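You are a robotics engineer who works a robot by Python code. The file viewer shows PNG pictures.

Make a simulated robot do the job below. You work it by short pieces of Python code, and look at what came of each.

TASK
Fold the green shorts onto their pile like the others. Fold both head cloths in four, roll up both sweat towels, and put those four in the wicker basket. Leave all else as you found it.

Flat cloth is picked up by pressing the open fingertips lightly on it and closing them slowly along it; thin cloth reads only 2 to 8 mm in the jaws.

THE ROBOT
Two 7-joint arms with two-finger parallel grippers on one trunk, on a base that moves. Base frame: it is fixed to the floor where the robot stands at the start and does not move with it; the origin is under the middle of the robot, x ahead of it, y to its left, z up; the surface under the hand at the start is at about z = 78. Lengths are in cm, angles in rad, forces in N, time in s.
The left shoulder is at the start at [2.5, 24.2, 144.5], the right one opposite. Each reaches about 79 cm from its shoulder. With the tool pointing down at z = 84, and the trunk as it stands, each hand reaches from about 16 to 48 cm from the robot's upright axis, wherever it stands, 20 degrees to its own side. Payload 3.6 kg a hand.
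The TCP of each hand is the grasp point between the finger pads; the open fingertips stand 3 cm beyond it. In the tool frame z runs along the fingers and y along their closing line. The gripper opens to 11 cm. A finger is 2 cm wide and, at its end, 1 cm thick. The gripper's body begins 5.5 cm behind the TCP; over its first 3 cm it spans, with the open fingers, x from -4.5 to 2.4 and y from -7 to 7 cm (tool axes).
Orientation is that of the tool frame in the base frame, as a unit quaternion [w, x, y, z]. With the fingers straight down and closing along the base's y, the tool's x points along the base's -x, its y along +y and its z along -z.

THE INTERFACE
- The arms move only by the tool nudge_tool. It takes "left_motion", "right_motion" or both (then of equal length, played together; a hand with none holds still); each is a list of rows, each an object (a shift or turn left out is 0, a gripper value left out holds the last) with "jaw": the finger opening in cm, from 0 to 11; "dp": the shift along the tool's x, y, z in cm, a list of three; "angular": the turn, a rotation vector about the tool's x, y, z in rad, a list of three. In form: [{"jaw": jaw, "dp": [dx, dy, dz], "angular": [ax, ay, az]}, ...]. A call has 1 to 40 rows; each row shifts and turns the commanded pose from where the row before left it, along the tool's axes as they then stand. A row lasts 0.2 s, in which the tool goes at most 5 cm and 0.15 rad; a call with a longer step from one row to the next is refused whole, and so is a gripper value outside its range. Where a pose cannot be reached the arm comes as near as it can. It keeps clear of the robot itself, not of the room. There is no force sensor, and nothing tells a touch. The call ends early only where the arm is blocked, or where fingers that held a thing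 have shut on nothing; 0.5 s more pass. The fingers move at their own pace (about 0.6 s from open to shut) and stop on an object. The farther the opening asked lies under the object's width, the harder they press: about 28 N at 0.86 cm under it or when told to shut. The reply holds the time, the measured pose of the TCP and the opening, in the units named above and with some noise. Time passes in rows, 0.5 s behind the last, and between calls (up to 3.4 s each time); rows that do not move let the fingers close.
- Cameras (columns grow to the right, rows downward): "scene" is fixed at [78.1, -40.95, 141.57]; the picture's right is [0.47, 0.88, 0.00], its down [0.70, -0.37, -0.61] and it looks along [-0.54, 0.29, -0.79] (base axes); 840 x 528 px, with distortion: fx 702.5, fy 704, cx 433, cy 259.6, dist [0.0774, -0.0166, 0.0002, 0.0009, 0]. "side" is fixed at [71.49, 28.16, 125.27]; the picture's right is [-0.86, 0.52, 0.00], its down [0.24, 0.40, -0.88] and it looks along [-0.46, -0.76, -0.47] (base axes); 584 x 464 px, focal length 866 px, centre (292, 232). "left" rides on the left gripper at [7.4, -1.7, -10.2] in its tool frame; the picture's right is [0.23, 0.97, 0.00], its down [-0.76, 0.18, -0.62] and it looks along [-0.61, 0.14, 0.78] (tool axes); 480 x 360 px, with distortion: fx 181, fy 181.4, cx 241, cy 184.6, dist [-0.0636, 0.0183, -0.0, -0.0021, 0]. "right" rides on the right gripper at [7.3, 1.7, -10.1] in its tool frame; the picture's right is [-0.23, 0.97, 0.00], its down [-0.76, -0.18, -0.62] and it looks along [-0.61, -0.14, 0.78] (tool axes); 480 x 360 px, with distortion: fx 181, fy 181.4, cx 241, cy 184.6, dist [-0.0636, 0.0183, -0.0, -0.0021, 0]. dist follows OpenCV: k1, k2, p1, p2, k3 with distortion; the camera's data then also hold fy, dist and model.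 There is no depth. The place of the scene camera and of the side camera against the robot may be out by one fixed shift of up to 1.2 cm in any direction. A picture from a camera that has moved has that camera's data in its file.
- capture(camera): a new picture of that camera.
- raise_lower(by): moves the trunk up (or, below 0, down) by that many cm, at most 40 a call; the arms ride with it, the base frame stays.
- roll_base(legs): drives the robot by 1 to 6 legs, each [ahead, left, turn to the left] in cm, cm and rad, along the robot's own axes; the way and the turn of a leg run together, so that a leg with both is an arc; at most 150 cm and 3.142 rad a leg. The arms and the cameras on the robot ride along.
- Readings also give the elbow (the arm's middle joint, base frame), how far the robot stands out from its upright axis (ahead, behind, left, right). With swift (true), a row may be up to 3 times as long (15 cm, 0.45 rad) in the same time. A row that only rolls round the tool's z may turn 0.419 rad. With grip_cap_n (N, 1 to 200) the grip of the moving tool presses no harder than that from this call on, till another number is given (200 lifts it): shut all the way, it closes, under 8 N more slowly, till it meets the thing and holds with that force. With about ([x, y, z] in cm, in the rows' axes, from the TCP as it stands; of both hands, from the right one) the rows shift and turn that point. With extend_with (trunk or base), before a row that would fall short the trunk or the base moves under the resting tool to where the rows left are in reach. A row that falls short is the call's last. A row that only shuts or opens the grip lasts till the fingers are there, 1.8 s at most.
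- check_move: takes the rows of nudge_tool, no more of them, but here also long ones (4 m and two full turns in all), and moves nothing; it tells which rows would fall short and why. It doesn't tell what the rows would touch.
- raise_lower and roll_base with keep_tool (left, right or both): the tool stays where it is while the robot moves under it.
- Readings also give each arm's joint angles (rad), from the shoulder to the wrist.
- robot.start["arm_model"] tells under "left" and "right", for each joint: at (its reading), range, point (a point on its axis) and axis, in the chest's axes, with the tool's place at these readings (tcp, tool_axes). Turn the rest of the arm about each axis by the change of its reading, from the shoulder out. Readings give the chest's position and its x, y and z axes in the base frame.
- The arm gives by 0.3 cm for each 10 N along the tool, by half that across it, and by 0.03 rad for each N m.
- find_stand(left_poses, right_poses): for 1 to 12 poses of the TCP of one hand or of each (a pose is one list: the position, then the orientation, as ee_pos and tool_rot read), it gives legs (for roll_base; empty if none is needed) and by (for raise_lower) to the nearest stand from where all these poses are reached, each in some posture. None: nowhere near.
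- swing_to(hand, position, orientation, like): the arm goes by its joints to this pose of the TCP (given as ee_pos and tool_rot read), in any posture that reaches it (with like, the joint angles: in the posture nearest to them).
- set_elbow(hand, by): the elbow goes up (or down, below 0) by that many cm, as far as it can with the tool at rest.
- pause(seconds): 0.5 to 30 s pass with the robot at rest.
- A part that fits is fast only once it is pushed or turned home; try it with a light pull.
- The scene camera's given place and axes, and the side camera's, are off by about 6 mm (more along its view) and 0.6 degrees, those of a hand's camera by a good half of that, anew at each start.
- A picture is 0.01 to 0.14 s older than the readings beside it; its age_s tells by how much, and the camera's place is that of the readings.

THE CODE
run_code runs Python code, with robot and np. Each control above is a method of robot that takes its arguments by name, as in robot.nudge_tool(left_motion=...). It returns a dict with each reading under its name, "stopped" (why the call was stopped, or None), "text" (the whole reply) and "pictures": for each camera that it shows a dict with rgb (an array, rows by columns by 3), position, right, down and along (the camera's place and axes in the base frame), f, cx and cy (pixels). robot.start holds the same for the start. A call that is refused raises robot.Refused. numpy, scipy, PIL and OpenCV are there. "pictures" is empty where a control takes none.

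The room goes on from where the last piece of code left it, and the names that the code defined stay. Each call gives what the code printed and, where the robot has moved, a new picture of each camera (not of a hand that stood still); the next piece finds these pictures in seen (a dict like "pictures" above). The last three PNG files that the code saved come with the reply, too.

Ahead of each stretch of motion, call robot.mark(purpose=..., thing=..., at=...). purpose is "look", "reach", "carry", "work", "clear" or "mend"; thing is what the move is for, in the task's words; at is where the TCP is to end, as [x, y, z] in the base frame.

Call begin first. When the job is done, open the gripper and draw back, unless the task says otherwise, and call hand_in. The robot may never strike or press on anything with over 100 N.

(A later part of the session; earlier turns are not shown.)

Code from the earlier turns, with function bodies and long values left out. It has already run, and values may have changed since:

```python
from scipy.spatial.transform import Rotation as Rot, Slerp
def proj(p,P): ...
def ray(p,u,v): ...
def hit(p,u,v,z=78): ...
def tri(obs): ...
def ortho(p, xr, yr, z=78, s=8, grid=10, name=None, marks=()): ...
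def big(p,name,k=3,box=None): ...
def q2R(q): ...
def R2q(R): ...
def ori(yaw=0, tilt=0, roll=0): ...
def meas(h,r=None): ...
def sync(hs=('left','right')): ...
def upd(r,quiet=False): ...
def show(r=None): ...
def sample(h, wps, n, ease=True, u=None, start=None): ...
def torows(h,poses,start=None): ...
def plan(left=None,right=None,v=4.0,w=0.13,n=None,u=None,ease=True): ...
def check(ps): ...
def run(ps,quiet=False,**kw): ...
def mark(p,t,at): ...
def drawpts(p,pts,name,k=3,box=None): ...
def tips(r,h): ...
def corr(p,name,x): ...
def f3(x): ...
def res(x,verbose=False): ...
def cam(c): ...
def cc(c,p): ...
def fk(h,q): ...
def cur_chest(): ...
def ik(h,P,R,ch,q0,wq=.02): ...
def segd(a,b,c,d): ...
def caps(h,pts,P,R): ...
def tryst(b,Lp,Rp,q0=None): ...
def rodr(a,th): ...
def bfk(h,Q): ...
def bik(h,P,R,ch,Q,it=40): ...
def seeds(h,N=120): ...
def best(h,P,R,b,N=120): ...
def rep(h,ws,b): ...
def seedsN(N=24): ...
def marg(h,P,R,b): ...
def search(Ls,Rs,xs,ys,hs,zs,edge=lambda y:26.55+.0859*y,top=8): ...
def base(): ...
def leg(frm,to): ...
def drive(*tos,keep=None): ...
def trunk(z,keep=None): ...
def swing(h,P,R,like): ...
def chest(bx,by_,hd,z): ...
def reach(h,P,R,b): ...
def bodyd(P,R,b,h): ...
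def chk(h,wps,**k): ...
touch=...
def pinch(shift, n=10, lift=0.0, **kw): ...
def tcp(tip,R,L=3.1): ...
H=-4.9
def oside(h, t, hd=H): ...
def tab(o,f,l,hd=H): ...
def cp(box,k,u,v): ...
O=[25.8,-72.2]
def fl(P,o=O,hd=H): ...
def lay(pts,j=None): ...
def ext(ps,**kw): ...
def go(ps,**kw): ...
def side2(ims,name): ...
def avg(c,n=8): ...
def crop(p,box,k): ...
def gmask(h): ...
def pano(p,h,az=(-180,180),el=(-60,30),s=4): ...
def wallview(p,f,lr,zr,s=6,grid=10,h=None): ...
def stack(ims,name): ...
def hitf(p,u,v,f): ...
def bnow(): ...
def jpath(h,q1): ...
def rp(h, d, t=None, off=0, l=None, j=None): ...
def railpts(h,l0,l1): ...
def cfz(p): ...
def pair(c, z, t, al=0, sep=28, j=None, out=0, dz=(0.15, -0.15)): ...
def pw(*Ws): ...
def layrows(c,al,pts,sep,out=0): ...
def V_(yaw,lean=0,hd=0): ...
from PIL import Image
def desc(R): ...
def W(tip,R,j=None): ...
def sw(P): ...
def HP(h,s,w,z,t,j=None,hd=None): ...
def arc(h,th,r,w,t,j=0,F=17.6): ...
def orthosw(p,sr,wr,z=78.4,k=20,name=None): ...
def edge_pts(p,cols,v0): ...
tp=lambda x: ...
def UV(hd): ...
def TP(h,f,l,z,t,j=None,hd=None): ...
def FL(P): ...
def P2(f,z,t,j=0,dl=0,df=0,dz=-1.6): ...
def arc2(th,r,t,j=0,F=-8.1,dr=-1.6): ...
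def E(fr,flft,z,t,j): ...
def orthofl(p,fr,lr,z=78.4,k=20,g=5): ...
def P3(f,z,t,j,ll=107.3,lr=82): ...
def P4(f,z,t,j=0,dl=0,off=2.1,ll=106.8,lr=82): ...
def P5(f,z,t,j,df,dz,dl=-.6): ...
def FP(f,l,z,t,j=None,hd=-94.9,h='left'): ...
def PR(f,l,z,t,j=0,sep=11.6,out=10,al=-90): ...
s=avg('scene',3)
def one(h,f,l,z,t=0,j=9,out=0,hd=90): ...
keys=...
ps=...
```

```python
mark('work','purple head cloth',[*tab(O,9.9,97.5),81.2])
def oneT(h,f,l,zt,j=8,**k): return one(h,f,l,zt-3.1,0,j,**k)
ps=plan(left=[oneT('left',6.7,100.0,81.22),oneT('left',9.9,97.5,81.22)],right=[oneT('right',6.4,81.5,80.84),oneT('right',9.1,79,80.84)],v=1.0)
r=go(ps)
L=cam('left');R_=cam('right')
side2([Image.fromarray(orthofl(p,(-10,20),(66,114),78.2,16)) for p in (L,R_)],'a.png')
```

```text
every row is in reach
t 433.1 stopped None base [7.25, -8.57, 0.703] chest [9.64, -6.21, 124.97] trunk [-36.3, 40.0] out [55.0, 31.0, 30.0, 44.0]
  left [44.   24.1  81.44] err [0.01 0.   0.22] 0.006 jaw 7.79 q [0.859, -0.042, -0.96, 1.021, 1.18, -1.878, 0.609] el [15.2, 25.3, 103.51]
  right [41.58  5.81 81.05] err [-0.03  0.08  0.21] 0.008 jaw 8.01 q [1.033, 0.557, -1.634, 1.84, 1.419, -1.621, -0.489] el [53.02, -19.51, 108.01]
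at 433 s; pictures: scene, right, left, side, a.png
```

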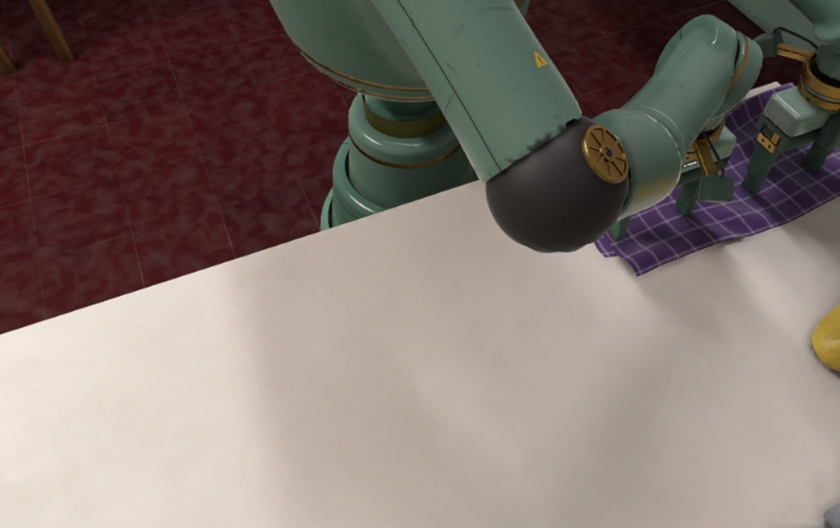

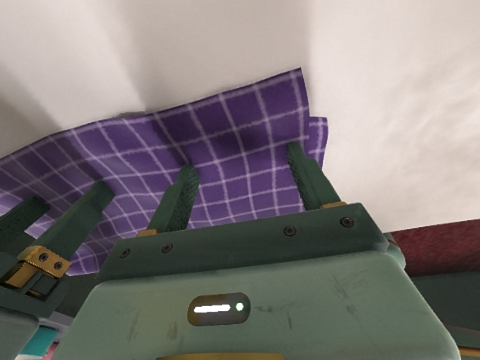

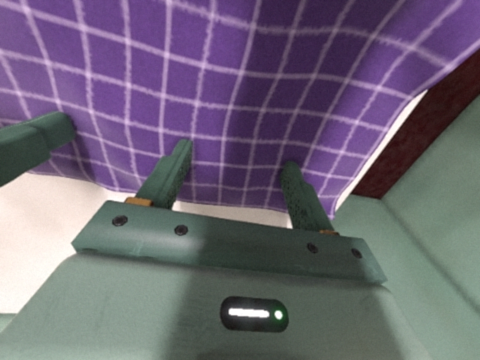

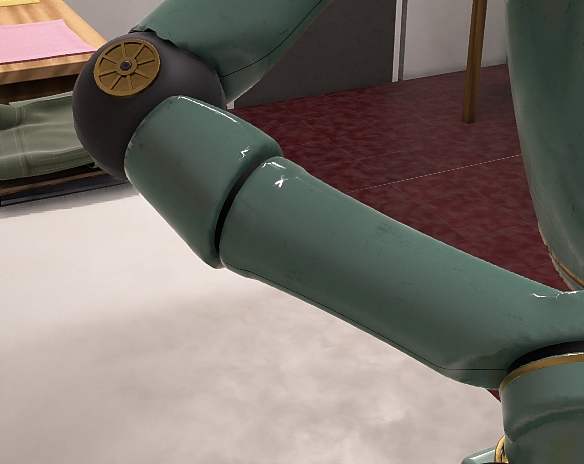

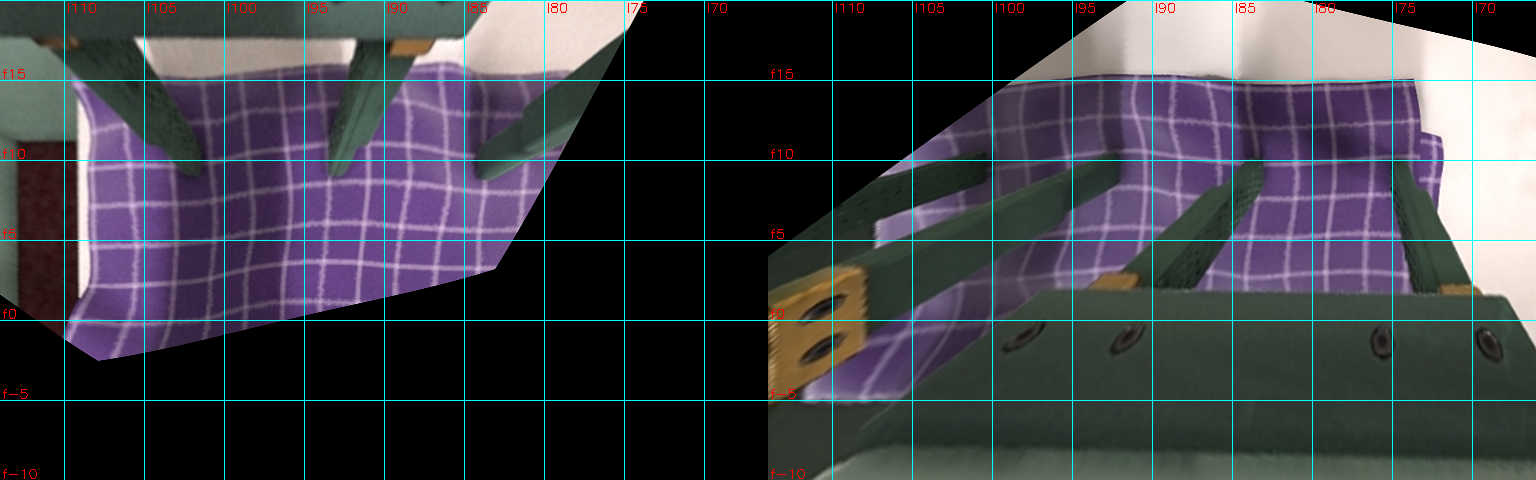

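```python
mark('reach','purple head cloth',[*tab(O,-1,90),85])
C=PR(4.7,89.8,82.3,0,9,11.4,10)
ps=plan(left=[one('left',9.3,97.5,80.5,0,8),one('left',4.5,97.2,82.6,0,8.3,4),one('left',-0.6,95.2,83,0,8.7,9),C['left']],
        right=[one('right',9.2,79,80.3,0,8),one('right',10,79.6,82.3,0,8.3,4),one('right',10.7,82,82.7,0,8.7,9),C['right']],u=[0,.14,.38,.64,1],v=2.6)
r=go(ps)
L=cam('left');R_=cam('right');s=cam('scene')
side2([Image.fromarray(orthofl(p,(-10,20),(66,114),78.2,16)) for p in (L,R_)],'a.png')
Image.fromarray(orthofl(s,(-10,20),(66,114),78.2,20)).save('b.png')
```

```text
every row is in reach
t 436.1 stopped None base [7.25, -8.57, 0.703] chest [9.71, -6.17, 124.96] trunk [-36.3, 40.0] out [52.0, 31.0, 37.0, 38.0]
  left [31.96 17.38 85.47] err [ 0.02 -0.02 -0.03] 0.006 jaw 9.0 q [0.527, 0.278, -0.995, 1.916, 1.23, -2.149, 1.058] el [2.41, 27.39, 97.61]
  right [44.39 16.36 85.2 ] err [ 0.02  0.02 -0.  ] 0.004 jaw 9.04 q [1.152, 0.339, -1.497, 1.431, 1.745, -1.616, -0.784] el [52.01, -11.89, 110.0]
at 436 s; pictures: scene, right, left, side, a.png, b.png
```

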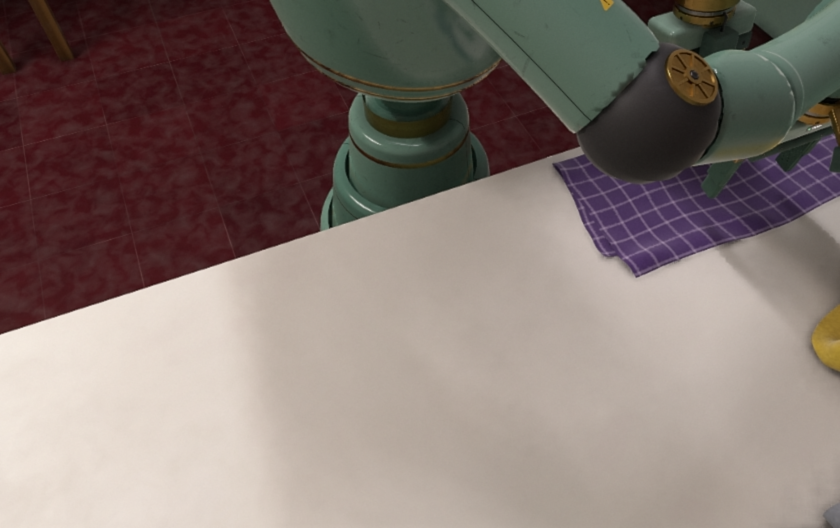

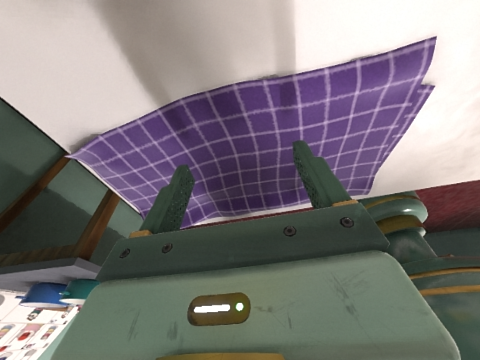

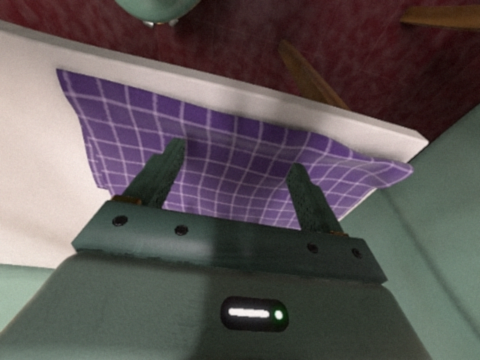

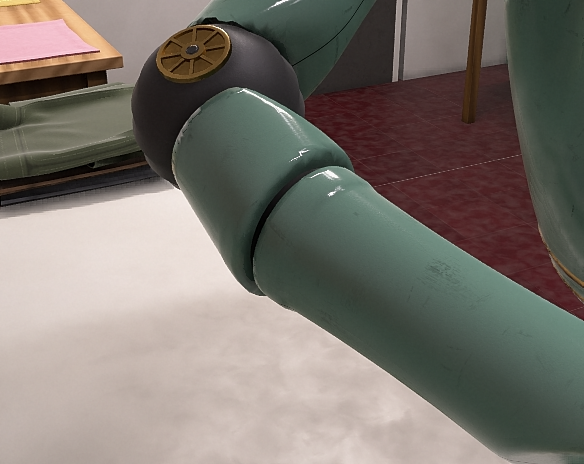

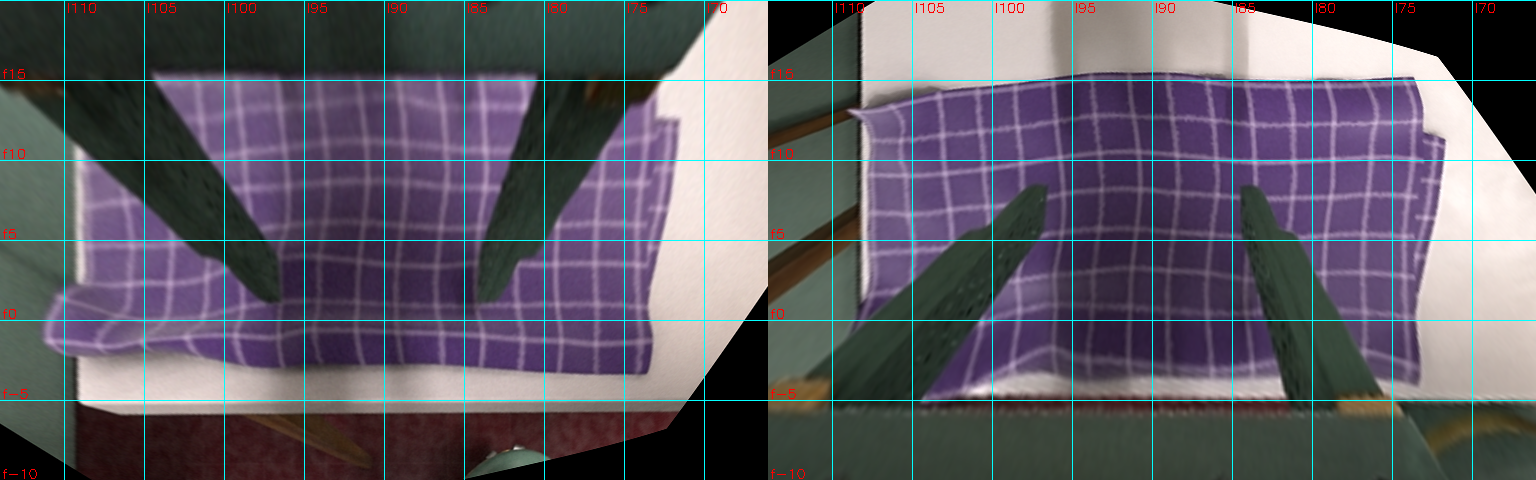

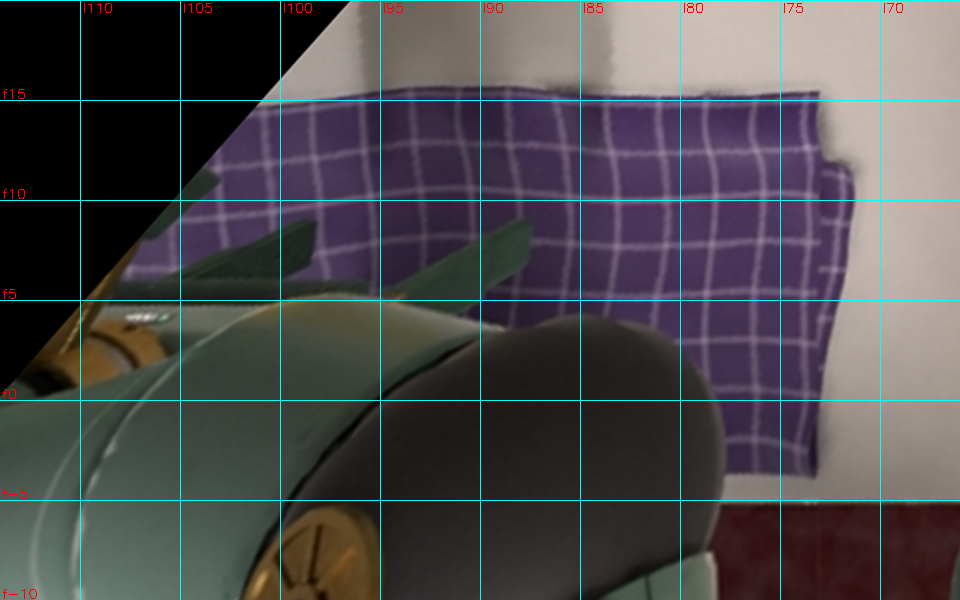

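```python
mark('reach','purple head cloth',[*tab(O,-.7,91),81.3])
ps=plan(left=[one('left',-.7,91.0,78.7,0,9,10)],right=[one('right',10.4,90.4,78.3,0,9,10)],v=1.5)
r=go(ps)
touch(['left','right'],step=.22,give=.15,maxd=1.1)
```

```text
every row is in reach
t 438.0 stopped None base [7.25, -8.57, 0.703] chest [9.71, -6.16, 124.96] trunk [-36.3, 40.0] out [53.0, 31.0, 38.0, 37.0]
  left [32.33 18.58 81.7 ] err [-0.01  0.01 -0.05] 0.006 jaw 9.0 q [0.506, 0.29, -1.004, 1.803, 1.107, -1.96, 0.901] el [1.59, 27.29, 97.39]
  right [44.57 17.01 81.36] err [0.15 0.07 0.01] 0.006 jaw 9.04 q [1.087, 0.281, -1.492, 1.292, 1.674, -1.543, -0.887] el [50.3, -10.99, 108.1]
left cmd 81.53 meas [32.32 18.56 81.51] give -0.02 ; right cmd 81.13 meas [44.5  16.95 81.22] give 0.09 ; 
left cmd 81.31 meas [32.33 18.57 81.49] give 0.18 ; right cmd 80.91 meas [44.47 17.02 81.11] give 0.2 ;
at 439 s; pictures: scene, right, left, side
```

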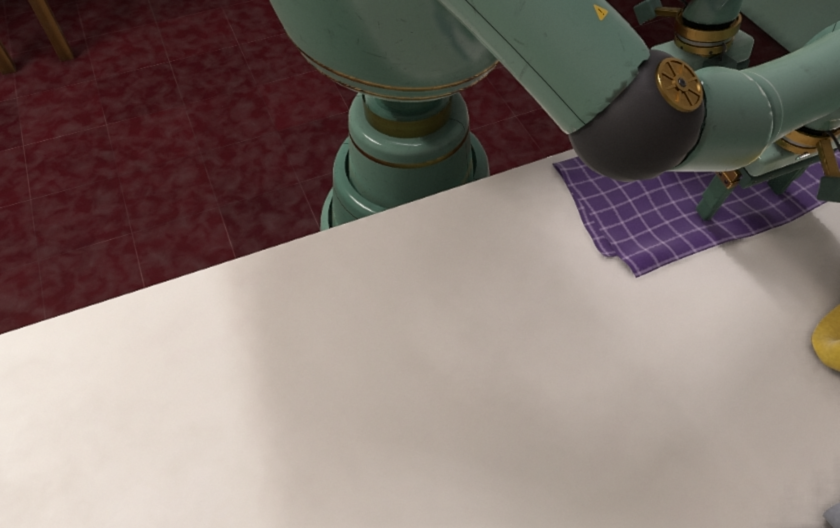

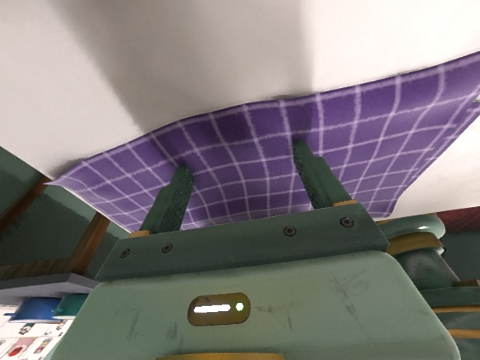

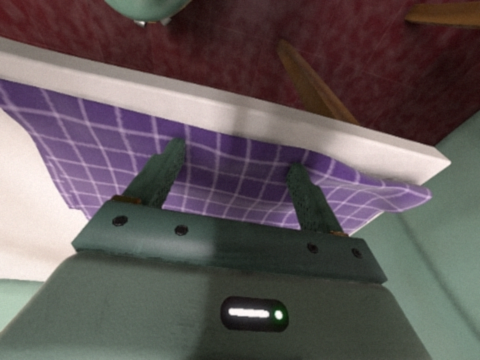

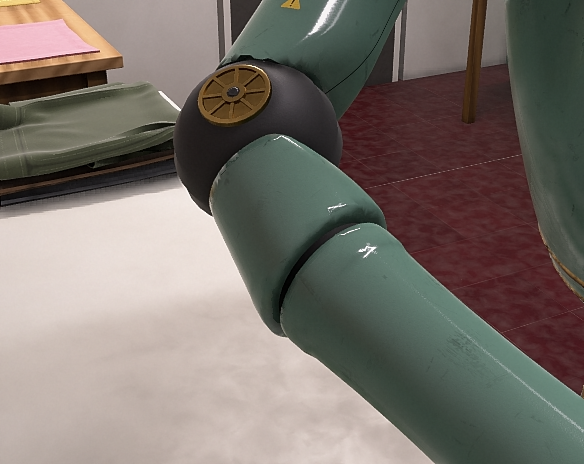

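```python
mark('work','purple head cloth',meas('left')[0])
r=pinch({'left':[0,0,-.1],'right':[0,0,-.1]},n=14)
L=cam('left');R_=cam('right')
side2([crop(L,(120,40,360,240),3.2),crop(R_,(120,40,360,240),3.2)],'a.png')
```

```text
t 450.1 stopped None base [7.25, -8.57, 0.703] chest [9.66, -6.21, 124.97] trunk [-36.3, 40.0] out [53.0, 31.0, 38.0, 37.0]
  left [32.34 18.51 81.5 ] err [ 0.   -0.06  0.29] 0.002 jaw 0.73 q [0.503, 0.293, -1.005, 1.801, 1.089, -1.937, 0.888] el [1.5, 27.3, 97.28]
  right [44.42 17.05 81.09] err [-0.    0.11  0.28] 0.004 jaw 0.29 q [1.08, 0.274, -1.492, 1.281, 1.669, -1.539, -0.894] el [50.1, -10.88, 107.9]
at 450 s; pictures: scene, right, left, side, a.png
```

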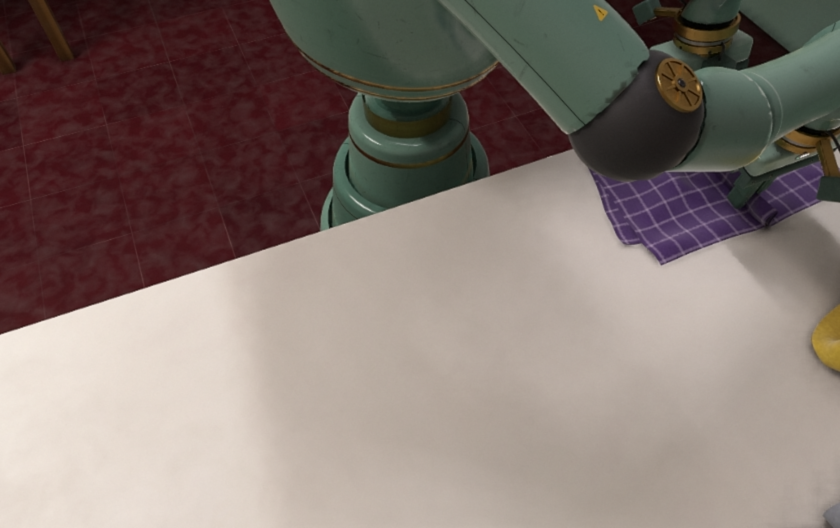

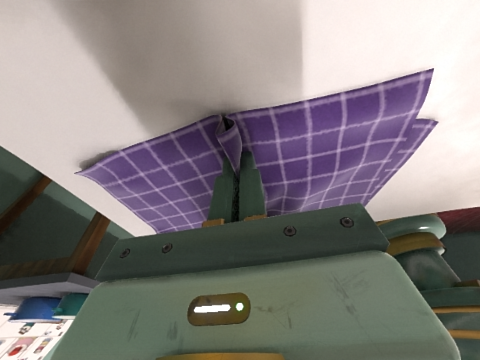

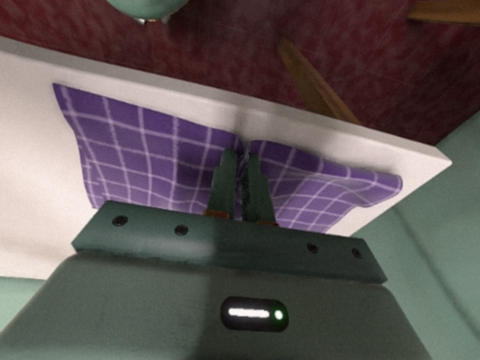

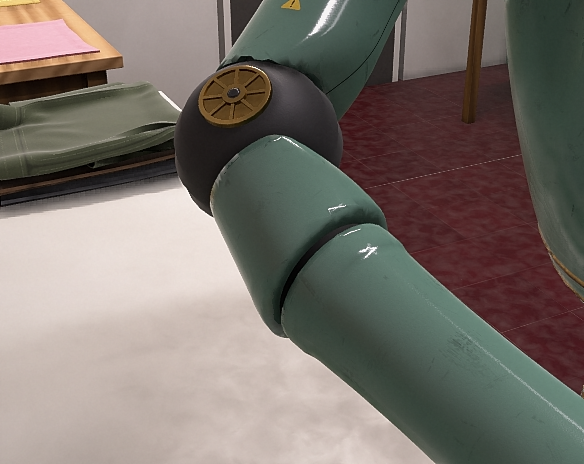

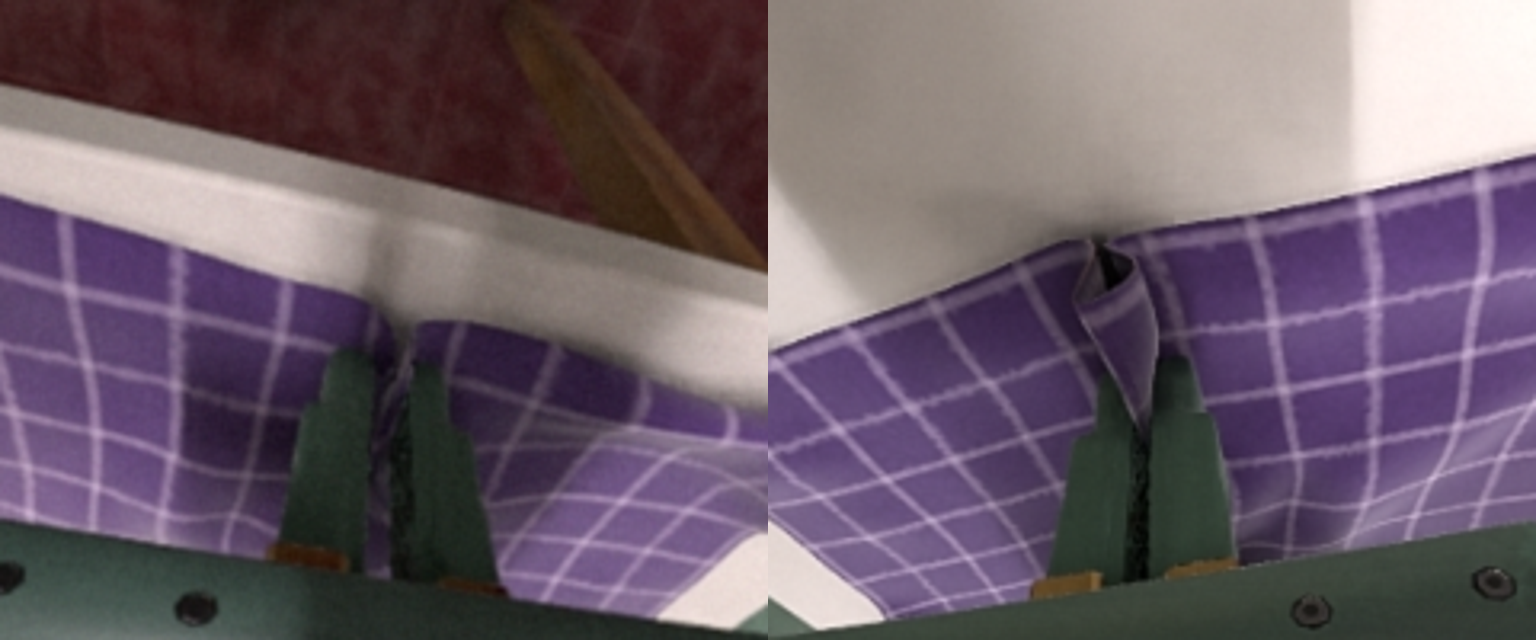

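```python
mark('work','purple head cloth',[*tab(O,-.3,92),87])
ps=plan(left=[one('left',-.5,91.0,79.6,0,0,10),one('left',-.35,91.0,83.2,0,0,10)],right=[one('right',10.2,90.5,79.2,0,0,10),one('right',10.1,90.9,82.8,0,0,10)],v=1.3)
r=go(ps)
L=cam('left');R_=cam('right')
side2([crop(L,(60,20,420,260),2.2),crop(R_,(60,20,420,260),2.2)],'a.png')
```

```text
every row is in reach
t 451.9 stopped None base [7.25, -8.57, 0.703] chest [9.71, -6.16, 124.96] trunk [-36.3, 40.0] out [53.0, 31.0, 38.0, 37.0]
  left [32.7  18.58 86.17] err [ 0.01  0.04 -0.08] 0.002 jaw 0.29 q [0.557, 0.283, -0.976, 1.902, 1.258, -2.147, 1.038] el [2.91, 28.09, 98.1]
  right [44.19 17.53 85.85] err [ 0.03  0.07 -0.  ] 0.005 jaw 0.27 q [1.162, 0.302, -1.485, 1.395, 1.765, -1.639, -0.78] el [51.58, -10.78, 110.21]
at 452 s; pictures: scene, right, left, side, a.png
```

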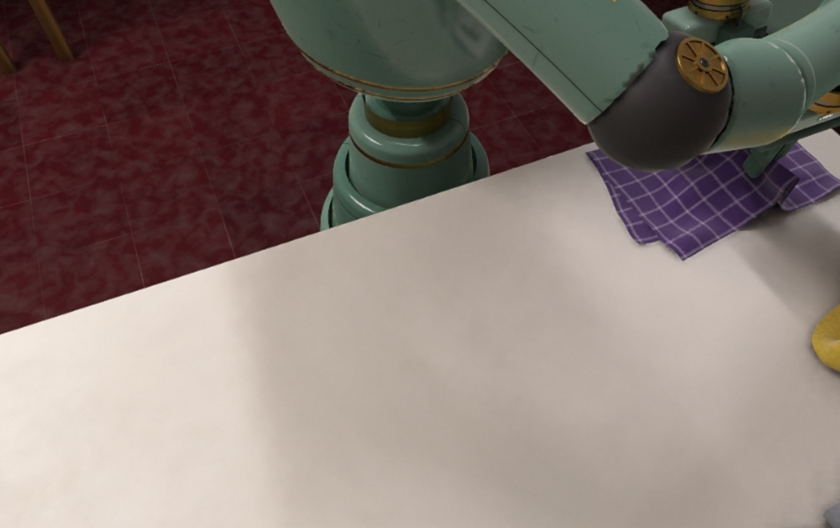

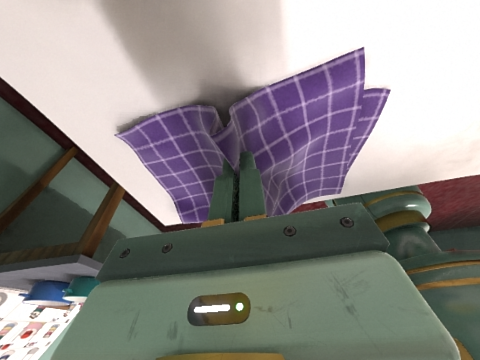

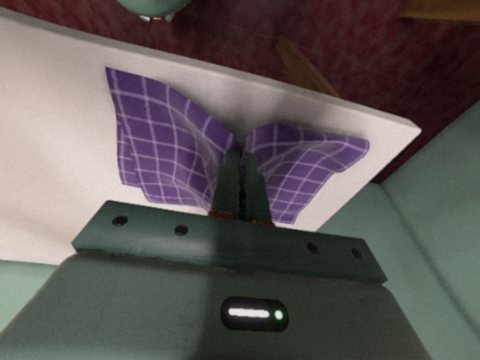

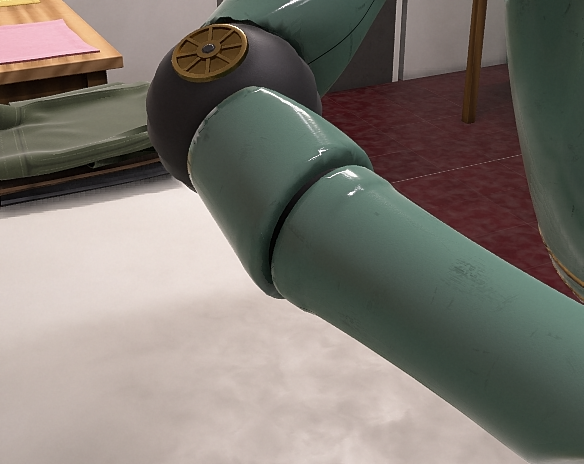

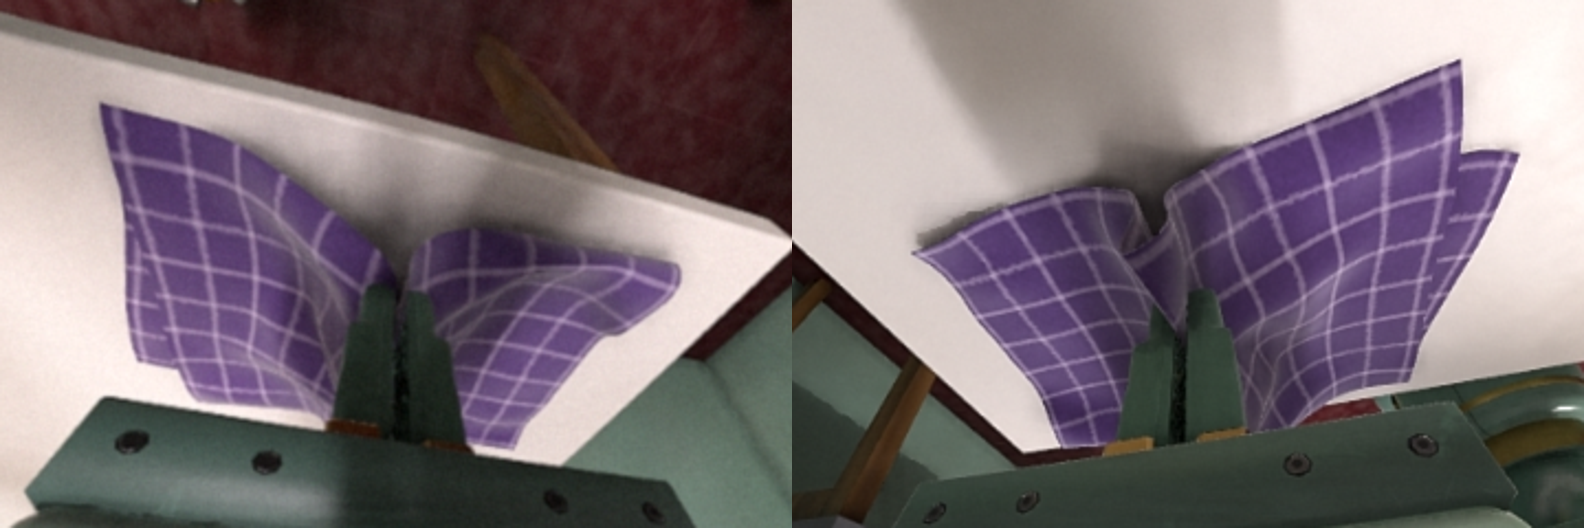

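```python
SEP=10.45
mark('work','purple head cloth',[*tab(O,-5.8,104),96])
ps=plan(**pw(PR(4.6,91.3,88,0,0,SEP),PR(3.6,93,93,4,0,SEP),PR(1,99,94.3,16,0,SEP),PR(-.6,105,93.8,27,0,SEP)),v=2.3,w=.09)
r=go(ps)
L=cam('left');R_=cam('right')
side2([crop(L,(60,0,420,260),2.2),crop(R_,(60,0,420,260),2.2)],'a.png')
```

```text
every row is in reach
t 455.3 stopped None base [7.25, -8.57, 0.703] chest [9.69, -6.14, 124.95] trunk [-36.3, 40.0] out [55.0, 31.0, 48.0, 32.0]
  left [28.28 31.56 96.64] err [-0.03 -0.02 -0.03] 0.004 jaw 0.29 q [0.951, 0.634, -1.206, 2.201, 1.47, -2.433, 1.353] el [0.89, 39.4, 108.01]
  right [39.84 30.7  96.35] err [ 0.05  0.11 -0.02] 0.003 jaw 0.27 q [1.218, 0.141, -1.33, 1.422, 1.464, -1.374, -0.792] el [49.51, -6.11, 111.81]
at 456 s; pictures: scene, right, left, side, a.png
```

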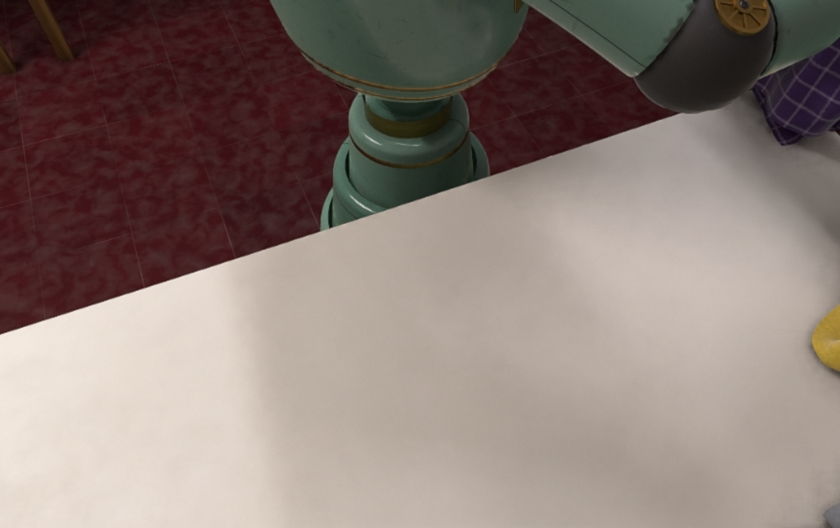

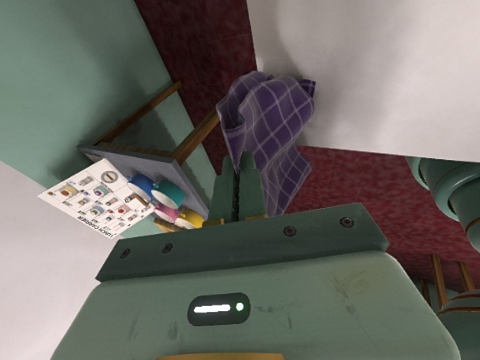

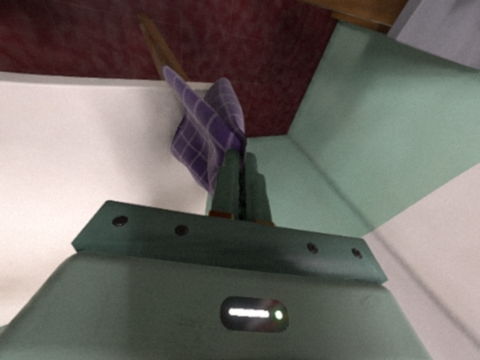

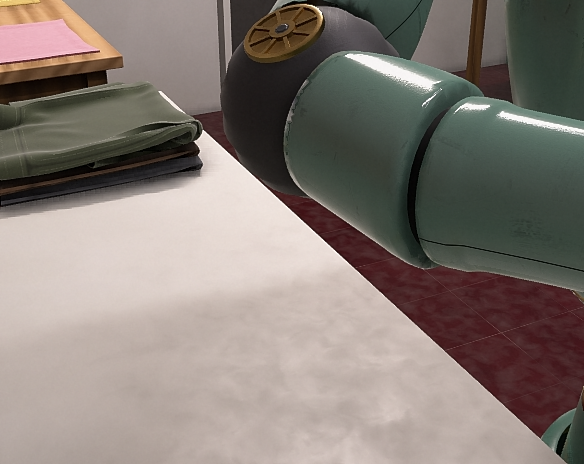

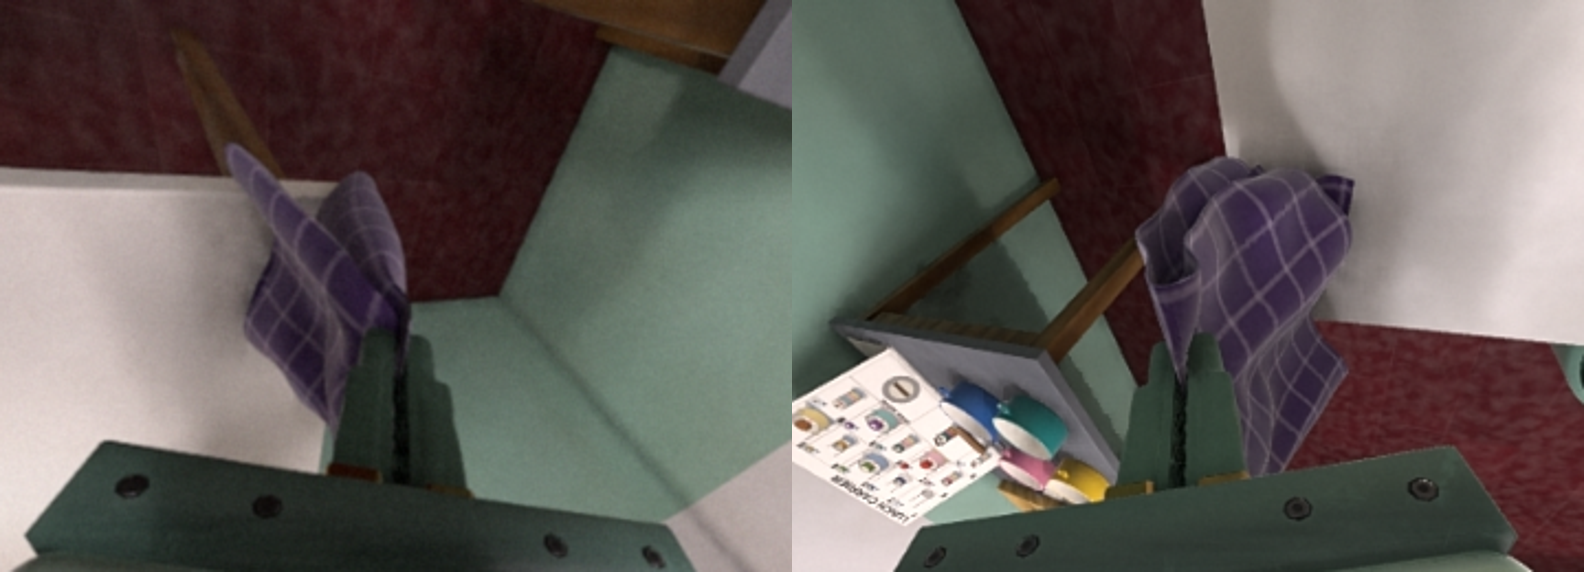

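```python
s=avg('scene',4);L=avg('left',3);R_=avg('right',3)
def gam(im,g=.65): return Image.fromarray((255*(np.asarray(im)/255.)**g).astype(np.uint8))
gam(crop(s,(700,10,840,190),5)).save('a.png')
side2([gam(crop(L,(140,40,290,220),5)),gam(crop(R_,(200,50,350,230),5))],'b.png')
```

```text
at 456 s; pictures: a.png, b.png
```

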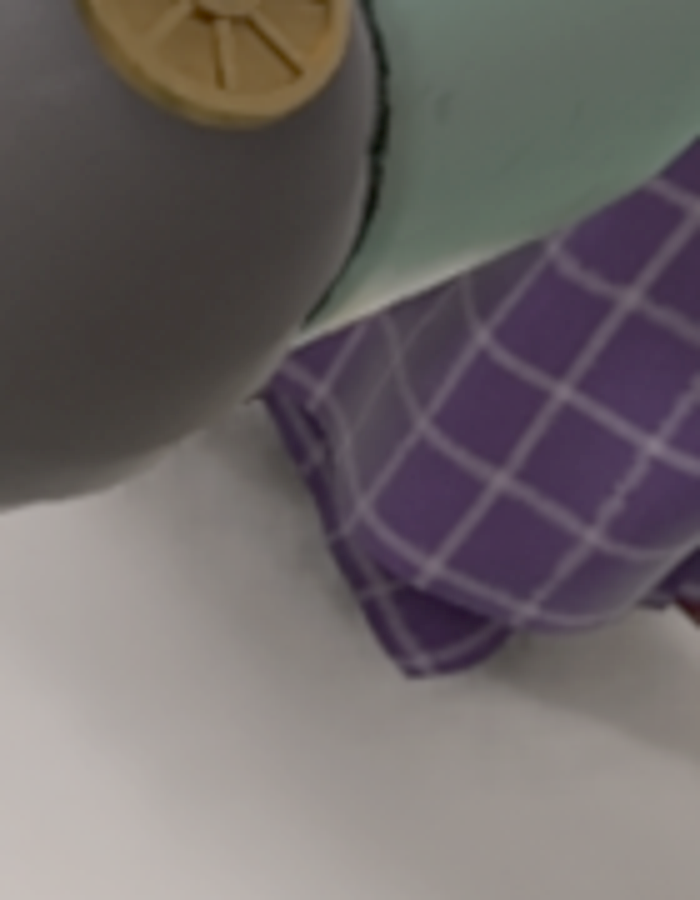

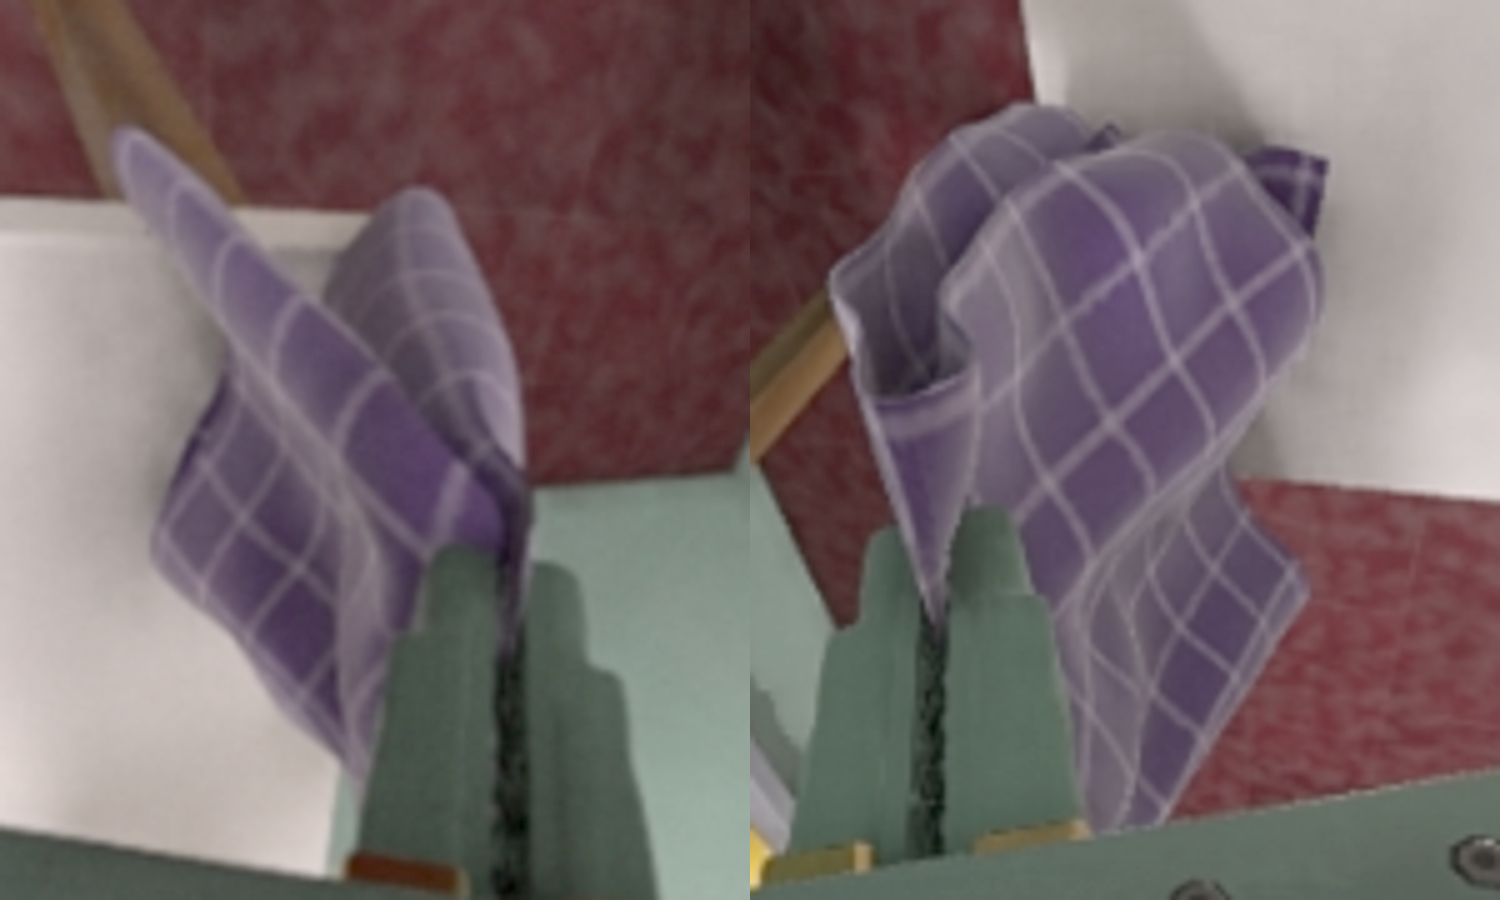

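```python
P,res=tri([(s,781.5,144.5),(R_,314.5,81.2)]); print(FL(P),res)
P,res=tri([(L,140+128/5-.5,40+130/5-.5),(R_,200+(1308-750)/5-.5,50+590/5-.5)]); print('crease corner right half',FL(P),res)
print(FL(tp(meas('left'))),FL(tp(meas('right'))))
for u,v in [(140+420/5,40+190/5)]:
    print(hitf(L,u,v,-8.5))
```

```text
[  4.7 101.6  77.6] [np.float64(0.062268837525023525), np.float64(0.06226883752503238)]
crease corner right half [ -8.3 101.2  80.2] [np.float64(0.24328483193022166), np.float64(0.24328483193021436)]
[ -5.9 105.   93.9] [  4.7 105.1  93.6]
[ -8.5  107.2   83.43]
at 456 s; pictures: none, as the robot has not moved
```

```python
mark('work','purple head cloth',[*tab(O,-5.8,83.5),82])
F=-.4
pts=[(106.5,96.2,34),(106,95.3,40),(104.3,93.3,43),(100,91.0,44),(95,87.6,44),(90.5,83.9,43),(87.5,81.2,42),(85.7,79.75,42)]
ps=plan(**pw(*[PR(F,l,z,t,0,SEP+.15) for l,z,t in pts]),v=1.9,w=.09)
r=go(ps)
L=cam('left');R_=cam('right');s=cam('scene')
side2([gam(crop(L,(100,0,480,300),2)),gam(crop(R_,(0,0,380,300),2))],'a.png')
gam(crop(s,(600,40,840,240),4)).save('b.png')
```

```text
left hand would fall short: row 15, 16, 17, 18, 19, 20 (row 15: the arm would meet the robot's body; short by 0.9 cm and 0.0 rad; the last pose is in reach with the trunk moved by 5.0 cm; with extend_with the robot looks for a place from which the rows are in reach)
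Traceback (most recent call last):
  File "code176", line 5, in <module>
    r=go(ps)
  File "code44", line 15, in go
    if 'every' not in c['text']: raise RuntimeError('not in reach')
                                 ^^^^^^^^^^^^^^^^^^^^^^^^^^^^^^^^^^
RuntimeError: not in reach
at 456 s; pictures: scene, side
```

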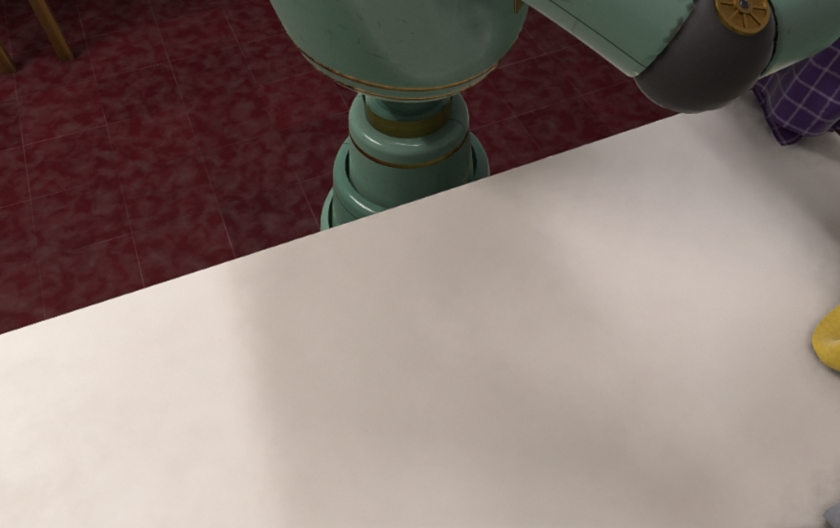

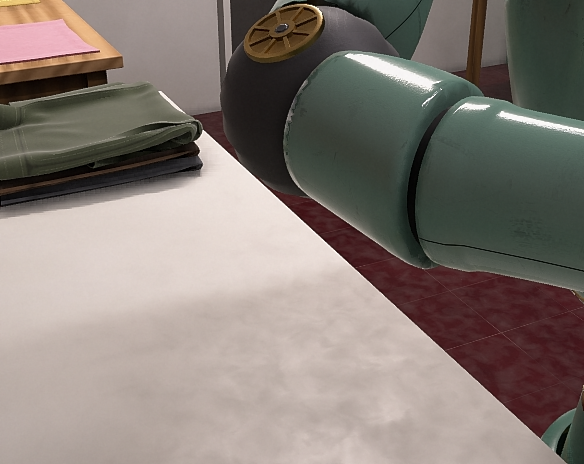

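```python
keys=[PR(-.6,105,93.8,27,0,SEP)]+[PR(F,l,z,t,0,SEP+.15) for l,z,t in [pts[0],pts[3],pts[5],pts[7]]]+[PR(F,83,82.5,31,0,SEP+.15)]
for bf,bl,hd,tz in [(-32,58,45,125),(-30,56,50,125),(-34,62,35,125),(-33,60,42,125),(-28,55,55,125),(-36,62,38,125)]:
    b=(*tab(O,bf,bl),H+hd,tz)
    print((bf,bl,hd),[ (float(round(best('left',*K['left'][:2],b,60)[-1][0],2)),float(round(best('right',*K['right'][:2],b,60)[-1][0],2)),int(reach('right',*K['right'][:2],b))) for K in keys])
```

```text
(-32, 58, 45) [(0.44, 0.48, 54), (0.62, 0.53, 54), (0.48, 0.81, 48), (0.46, 0.82, 44), (0.41, 0.8, 43), (0.43, 0.66, 40)]
(-30, 56, 50) [(0.7, 0.55, 54), (0.68, 0.59, 53), (0.53, 0.86, 46), (0.5, 0.77, 43), (0.45, 0.74, 42), (0.42, 0.61, 39)]
(-34, 62, 35) [(0.49, 0.35, 56), (0.3, 0.39, 55), (0.43, 0.69, 49), (0.37, 0.92, 46), (0.3, 0.84, 45), (0.26, 0.76, 42)]
(-33, 60, 42) [(0.6, 0.48, 54), (0.58, 0.52, 53), (0.37, 0.8, 48), (0.39, 0.83, 44), (0.39, 0.81, 43), (0.34, 0.68, 41)]
(-28, 55, 55) [(0.74, 0.65, 52), (0.72, 0.69, 51), (0.56, 0.87, 45), (0.53, 0.68, 41), (0.44, 0.66, 40), (0.47, 0.53, 37)]
(-36, 62, 38) [(0.62, 0.44, 55), (0.6, 0.48, 55), (0.5, 0.78, 49), (0.32, 0.89, 46), (0.34, 0.9, 45), (0.3, 0.76, 42)]
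at 456 s; pictures: none, as the robot has not moved
```

```python
mark('work','purple head cloth',[*tab(O,-5.8,83.5),82])
r=drive((*tab(O,-29,56),H+52),keep='both')
ps=plan(**pw(*[PR(F,l,z,t,0,SEP+.15) for l,z,t in pts]),v=1.9,w=.09)
r=go(ps)
L=cam('left');R_=cam('right');s=cam('scene')
side2([gam(crop(L,(100,0,480,300),2)),gam(crop(R_,(0,0,380,300),2))],'a.png')
gam(crop(s,(600,40,840,240),4)).save('b.png')
```

```text
t 458.3 stopped None base [1.16, -13.78, 0.826] chest [3.87, -11.19, 124.95] trunk [-36.3, 40.0] out [63.0, 31.0, 41.0, 35.0]
  left [28.4  31.53 96.59] err [0. 0. 0.] 0.0 jaw 0.29 q [1.038, 0.401, -1.157, 1.789, 1.278, -2.166, 0.902] el [-2.91, 31.38, 108.21]
  right [39.94 30.69 96.35] err [0. 0. 0.] 0.0 jaw 0.27 q [1.246, 0.182, -1.244, 1.178, 1.525, -1.325, -0.998] el [44.63, -7.09, 112.89]
every row is in reach
t 463.2 stopped None base [1.17, -13.77, 0.826] chest [3.87, -11.23, 124.96] trunk [-36.3, 40.0] out [46.0, 31.0, 30.0, 51.0]
  left [26.78 11.59 82.16] err [ 0.05 -0.09 -0.01] 0.003 jaw 0.29 q [0.686, 0.037, -1.59, 1.611, 0.757, -2.349, 1.389] el [0.49, 18.09, 98.69]
  right [38.3  10.64 81.9 ] err [-0.06 -0.05  0.03] 0.006 jaw 0.27 q [0.639, 0.745, -1.232, 1.815, 0.829, -0.712, -1.011] el [46.2, -29.28, 104.08]
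at 463 s; pictures: scene, right, left, side, a.png, b.png
```

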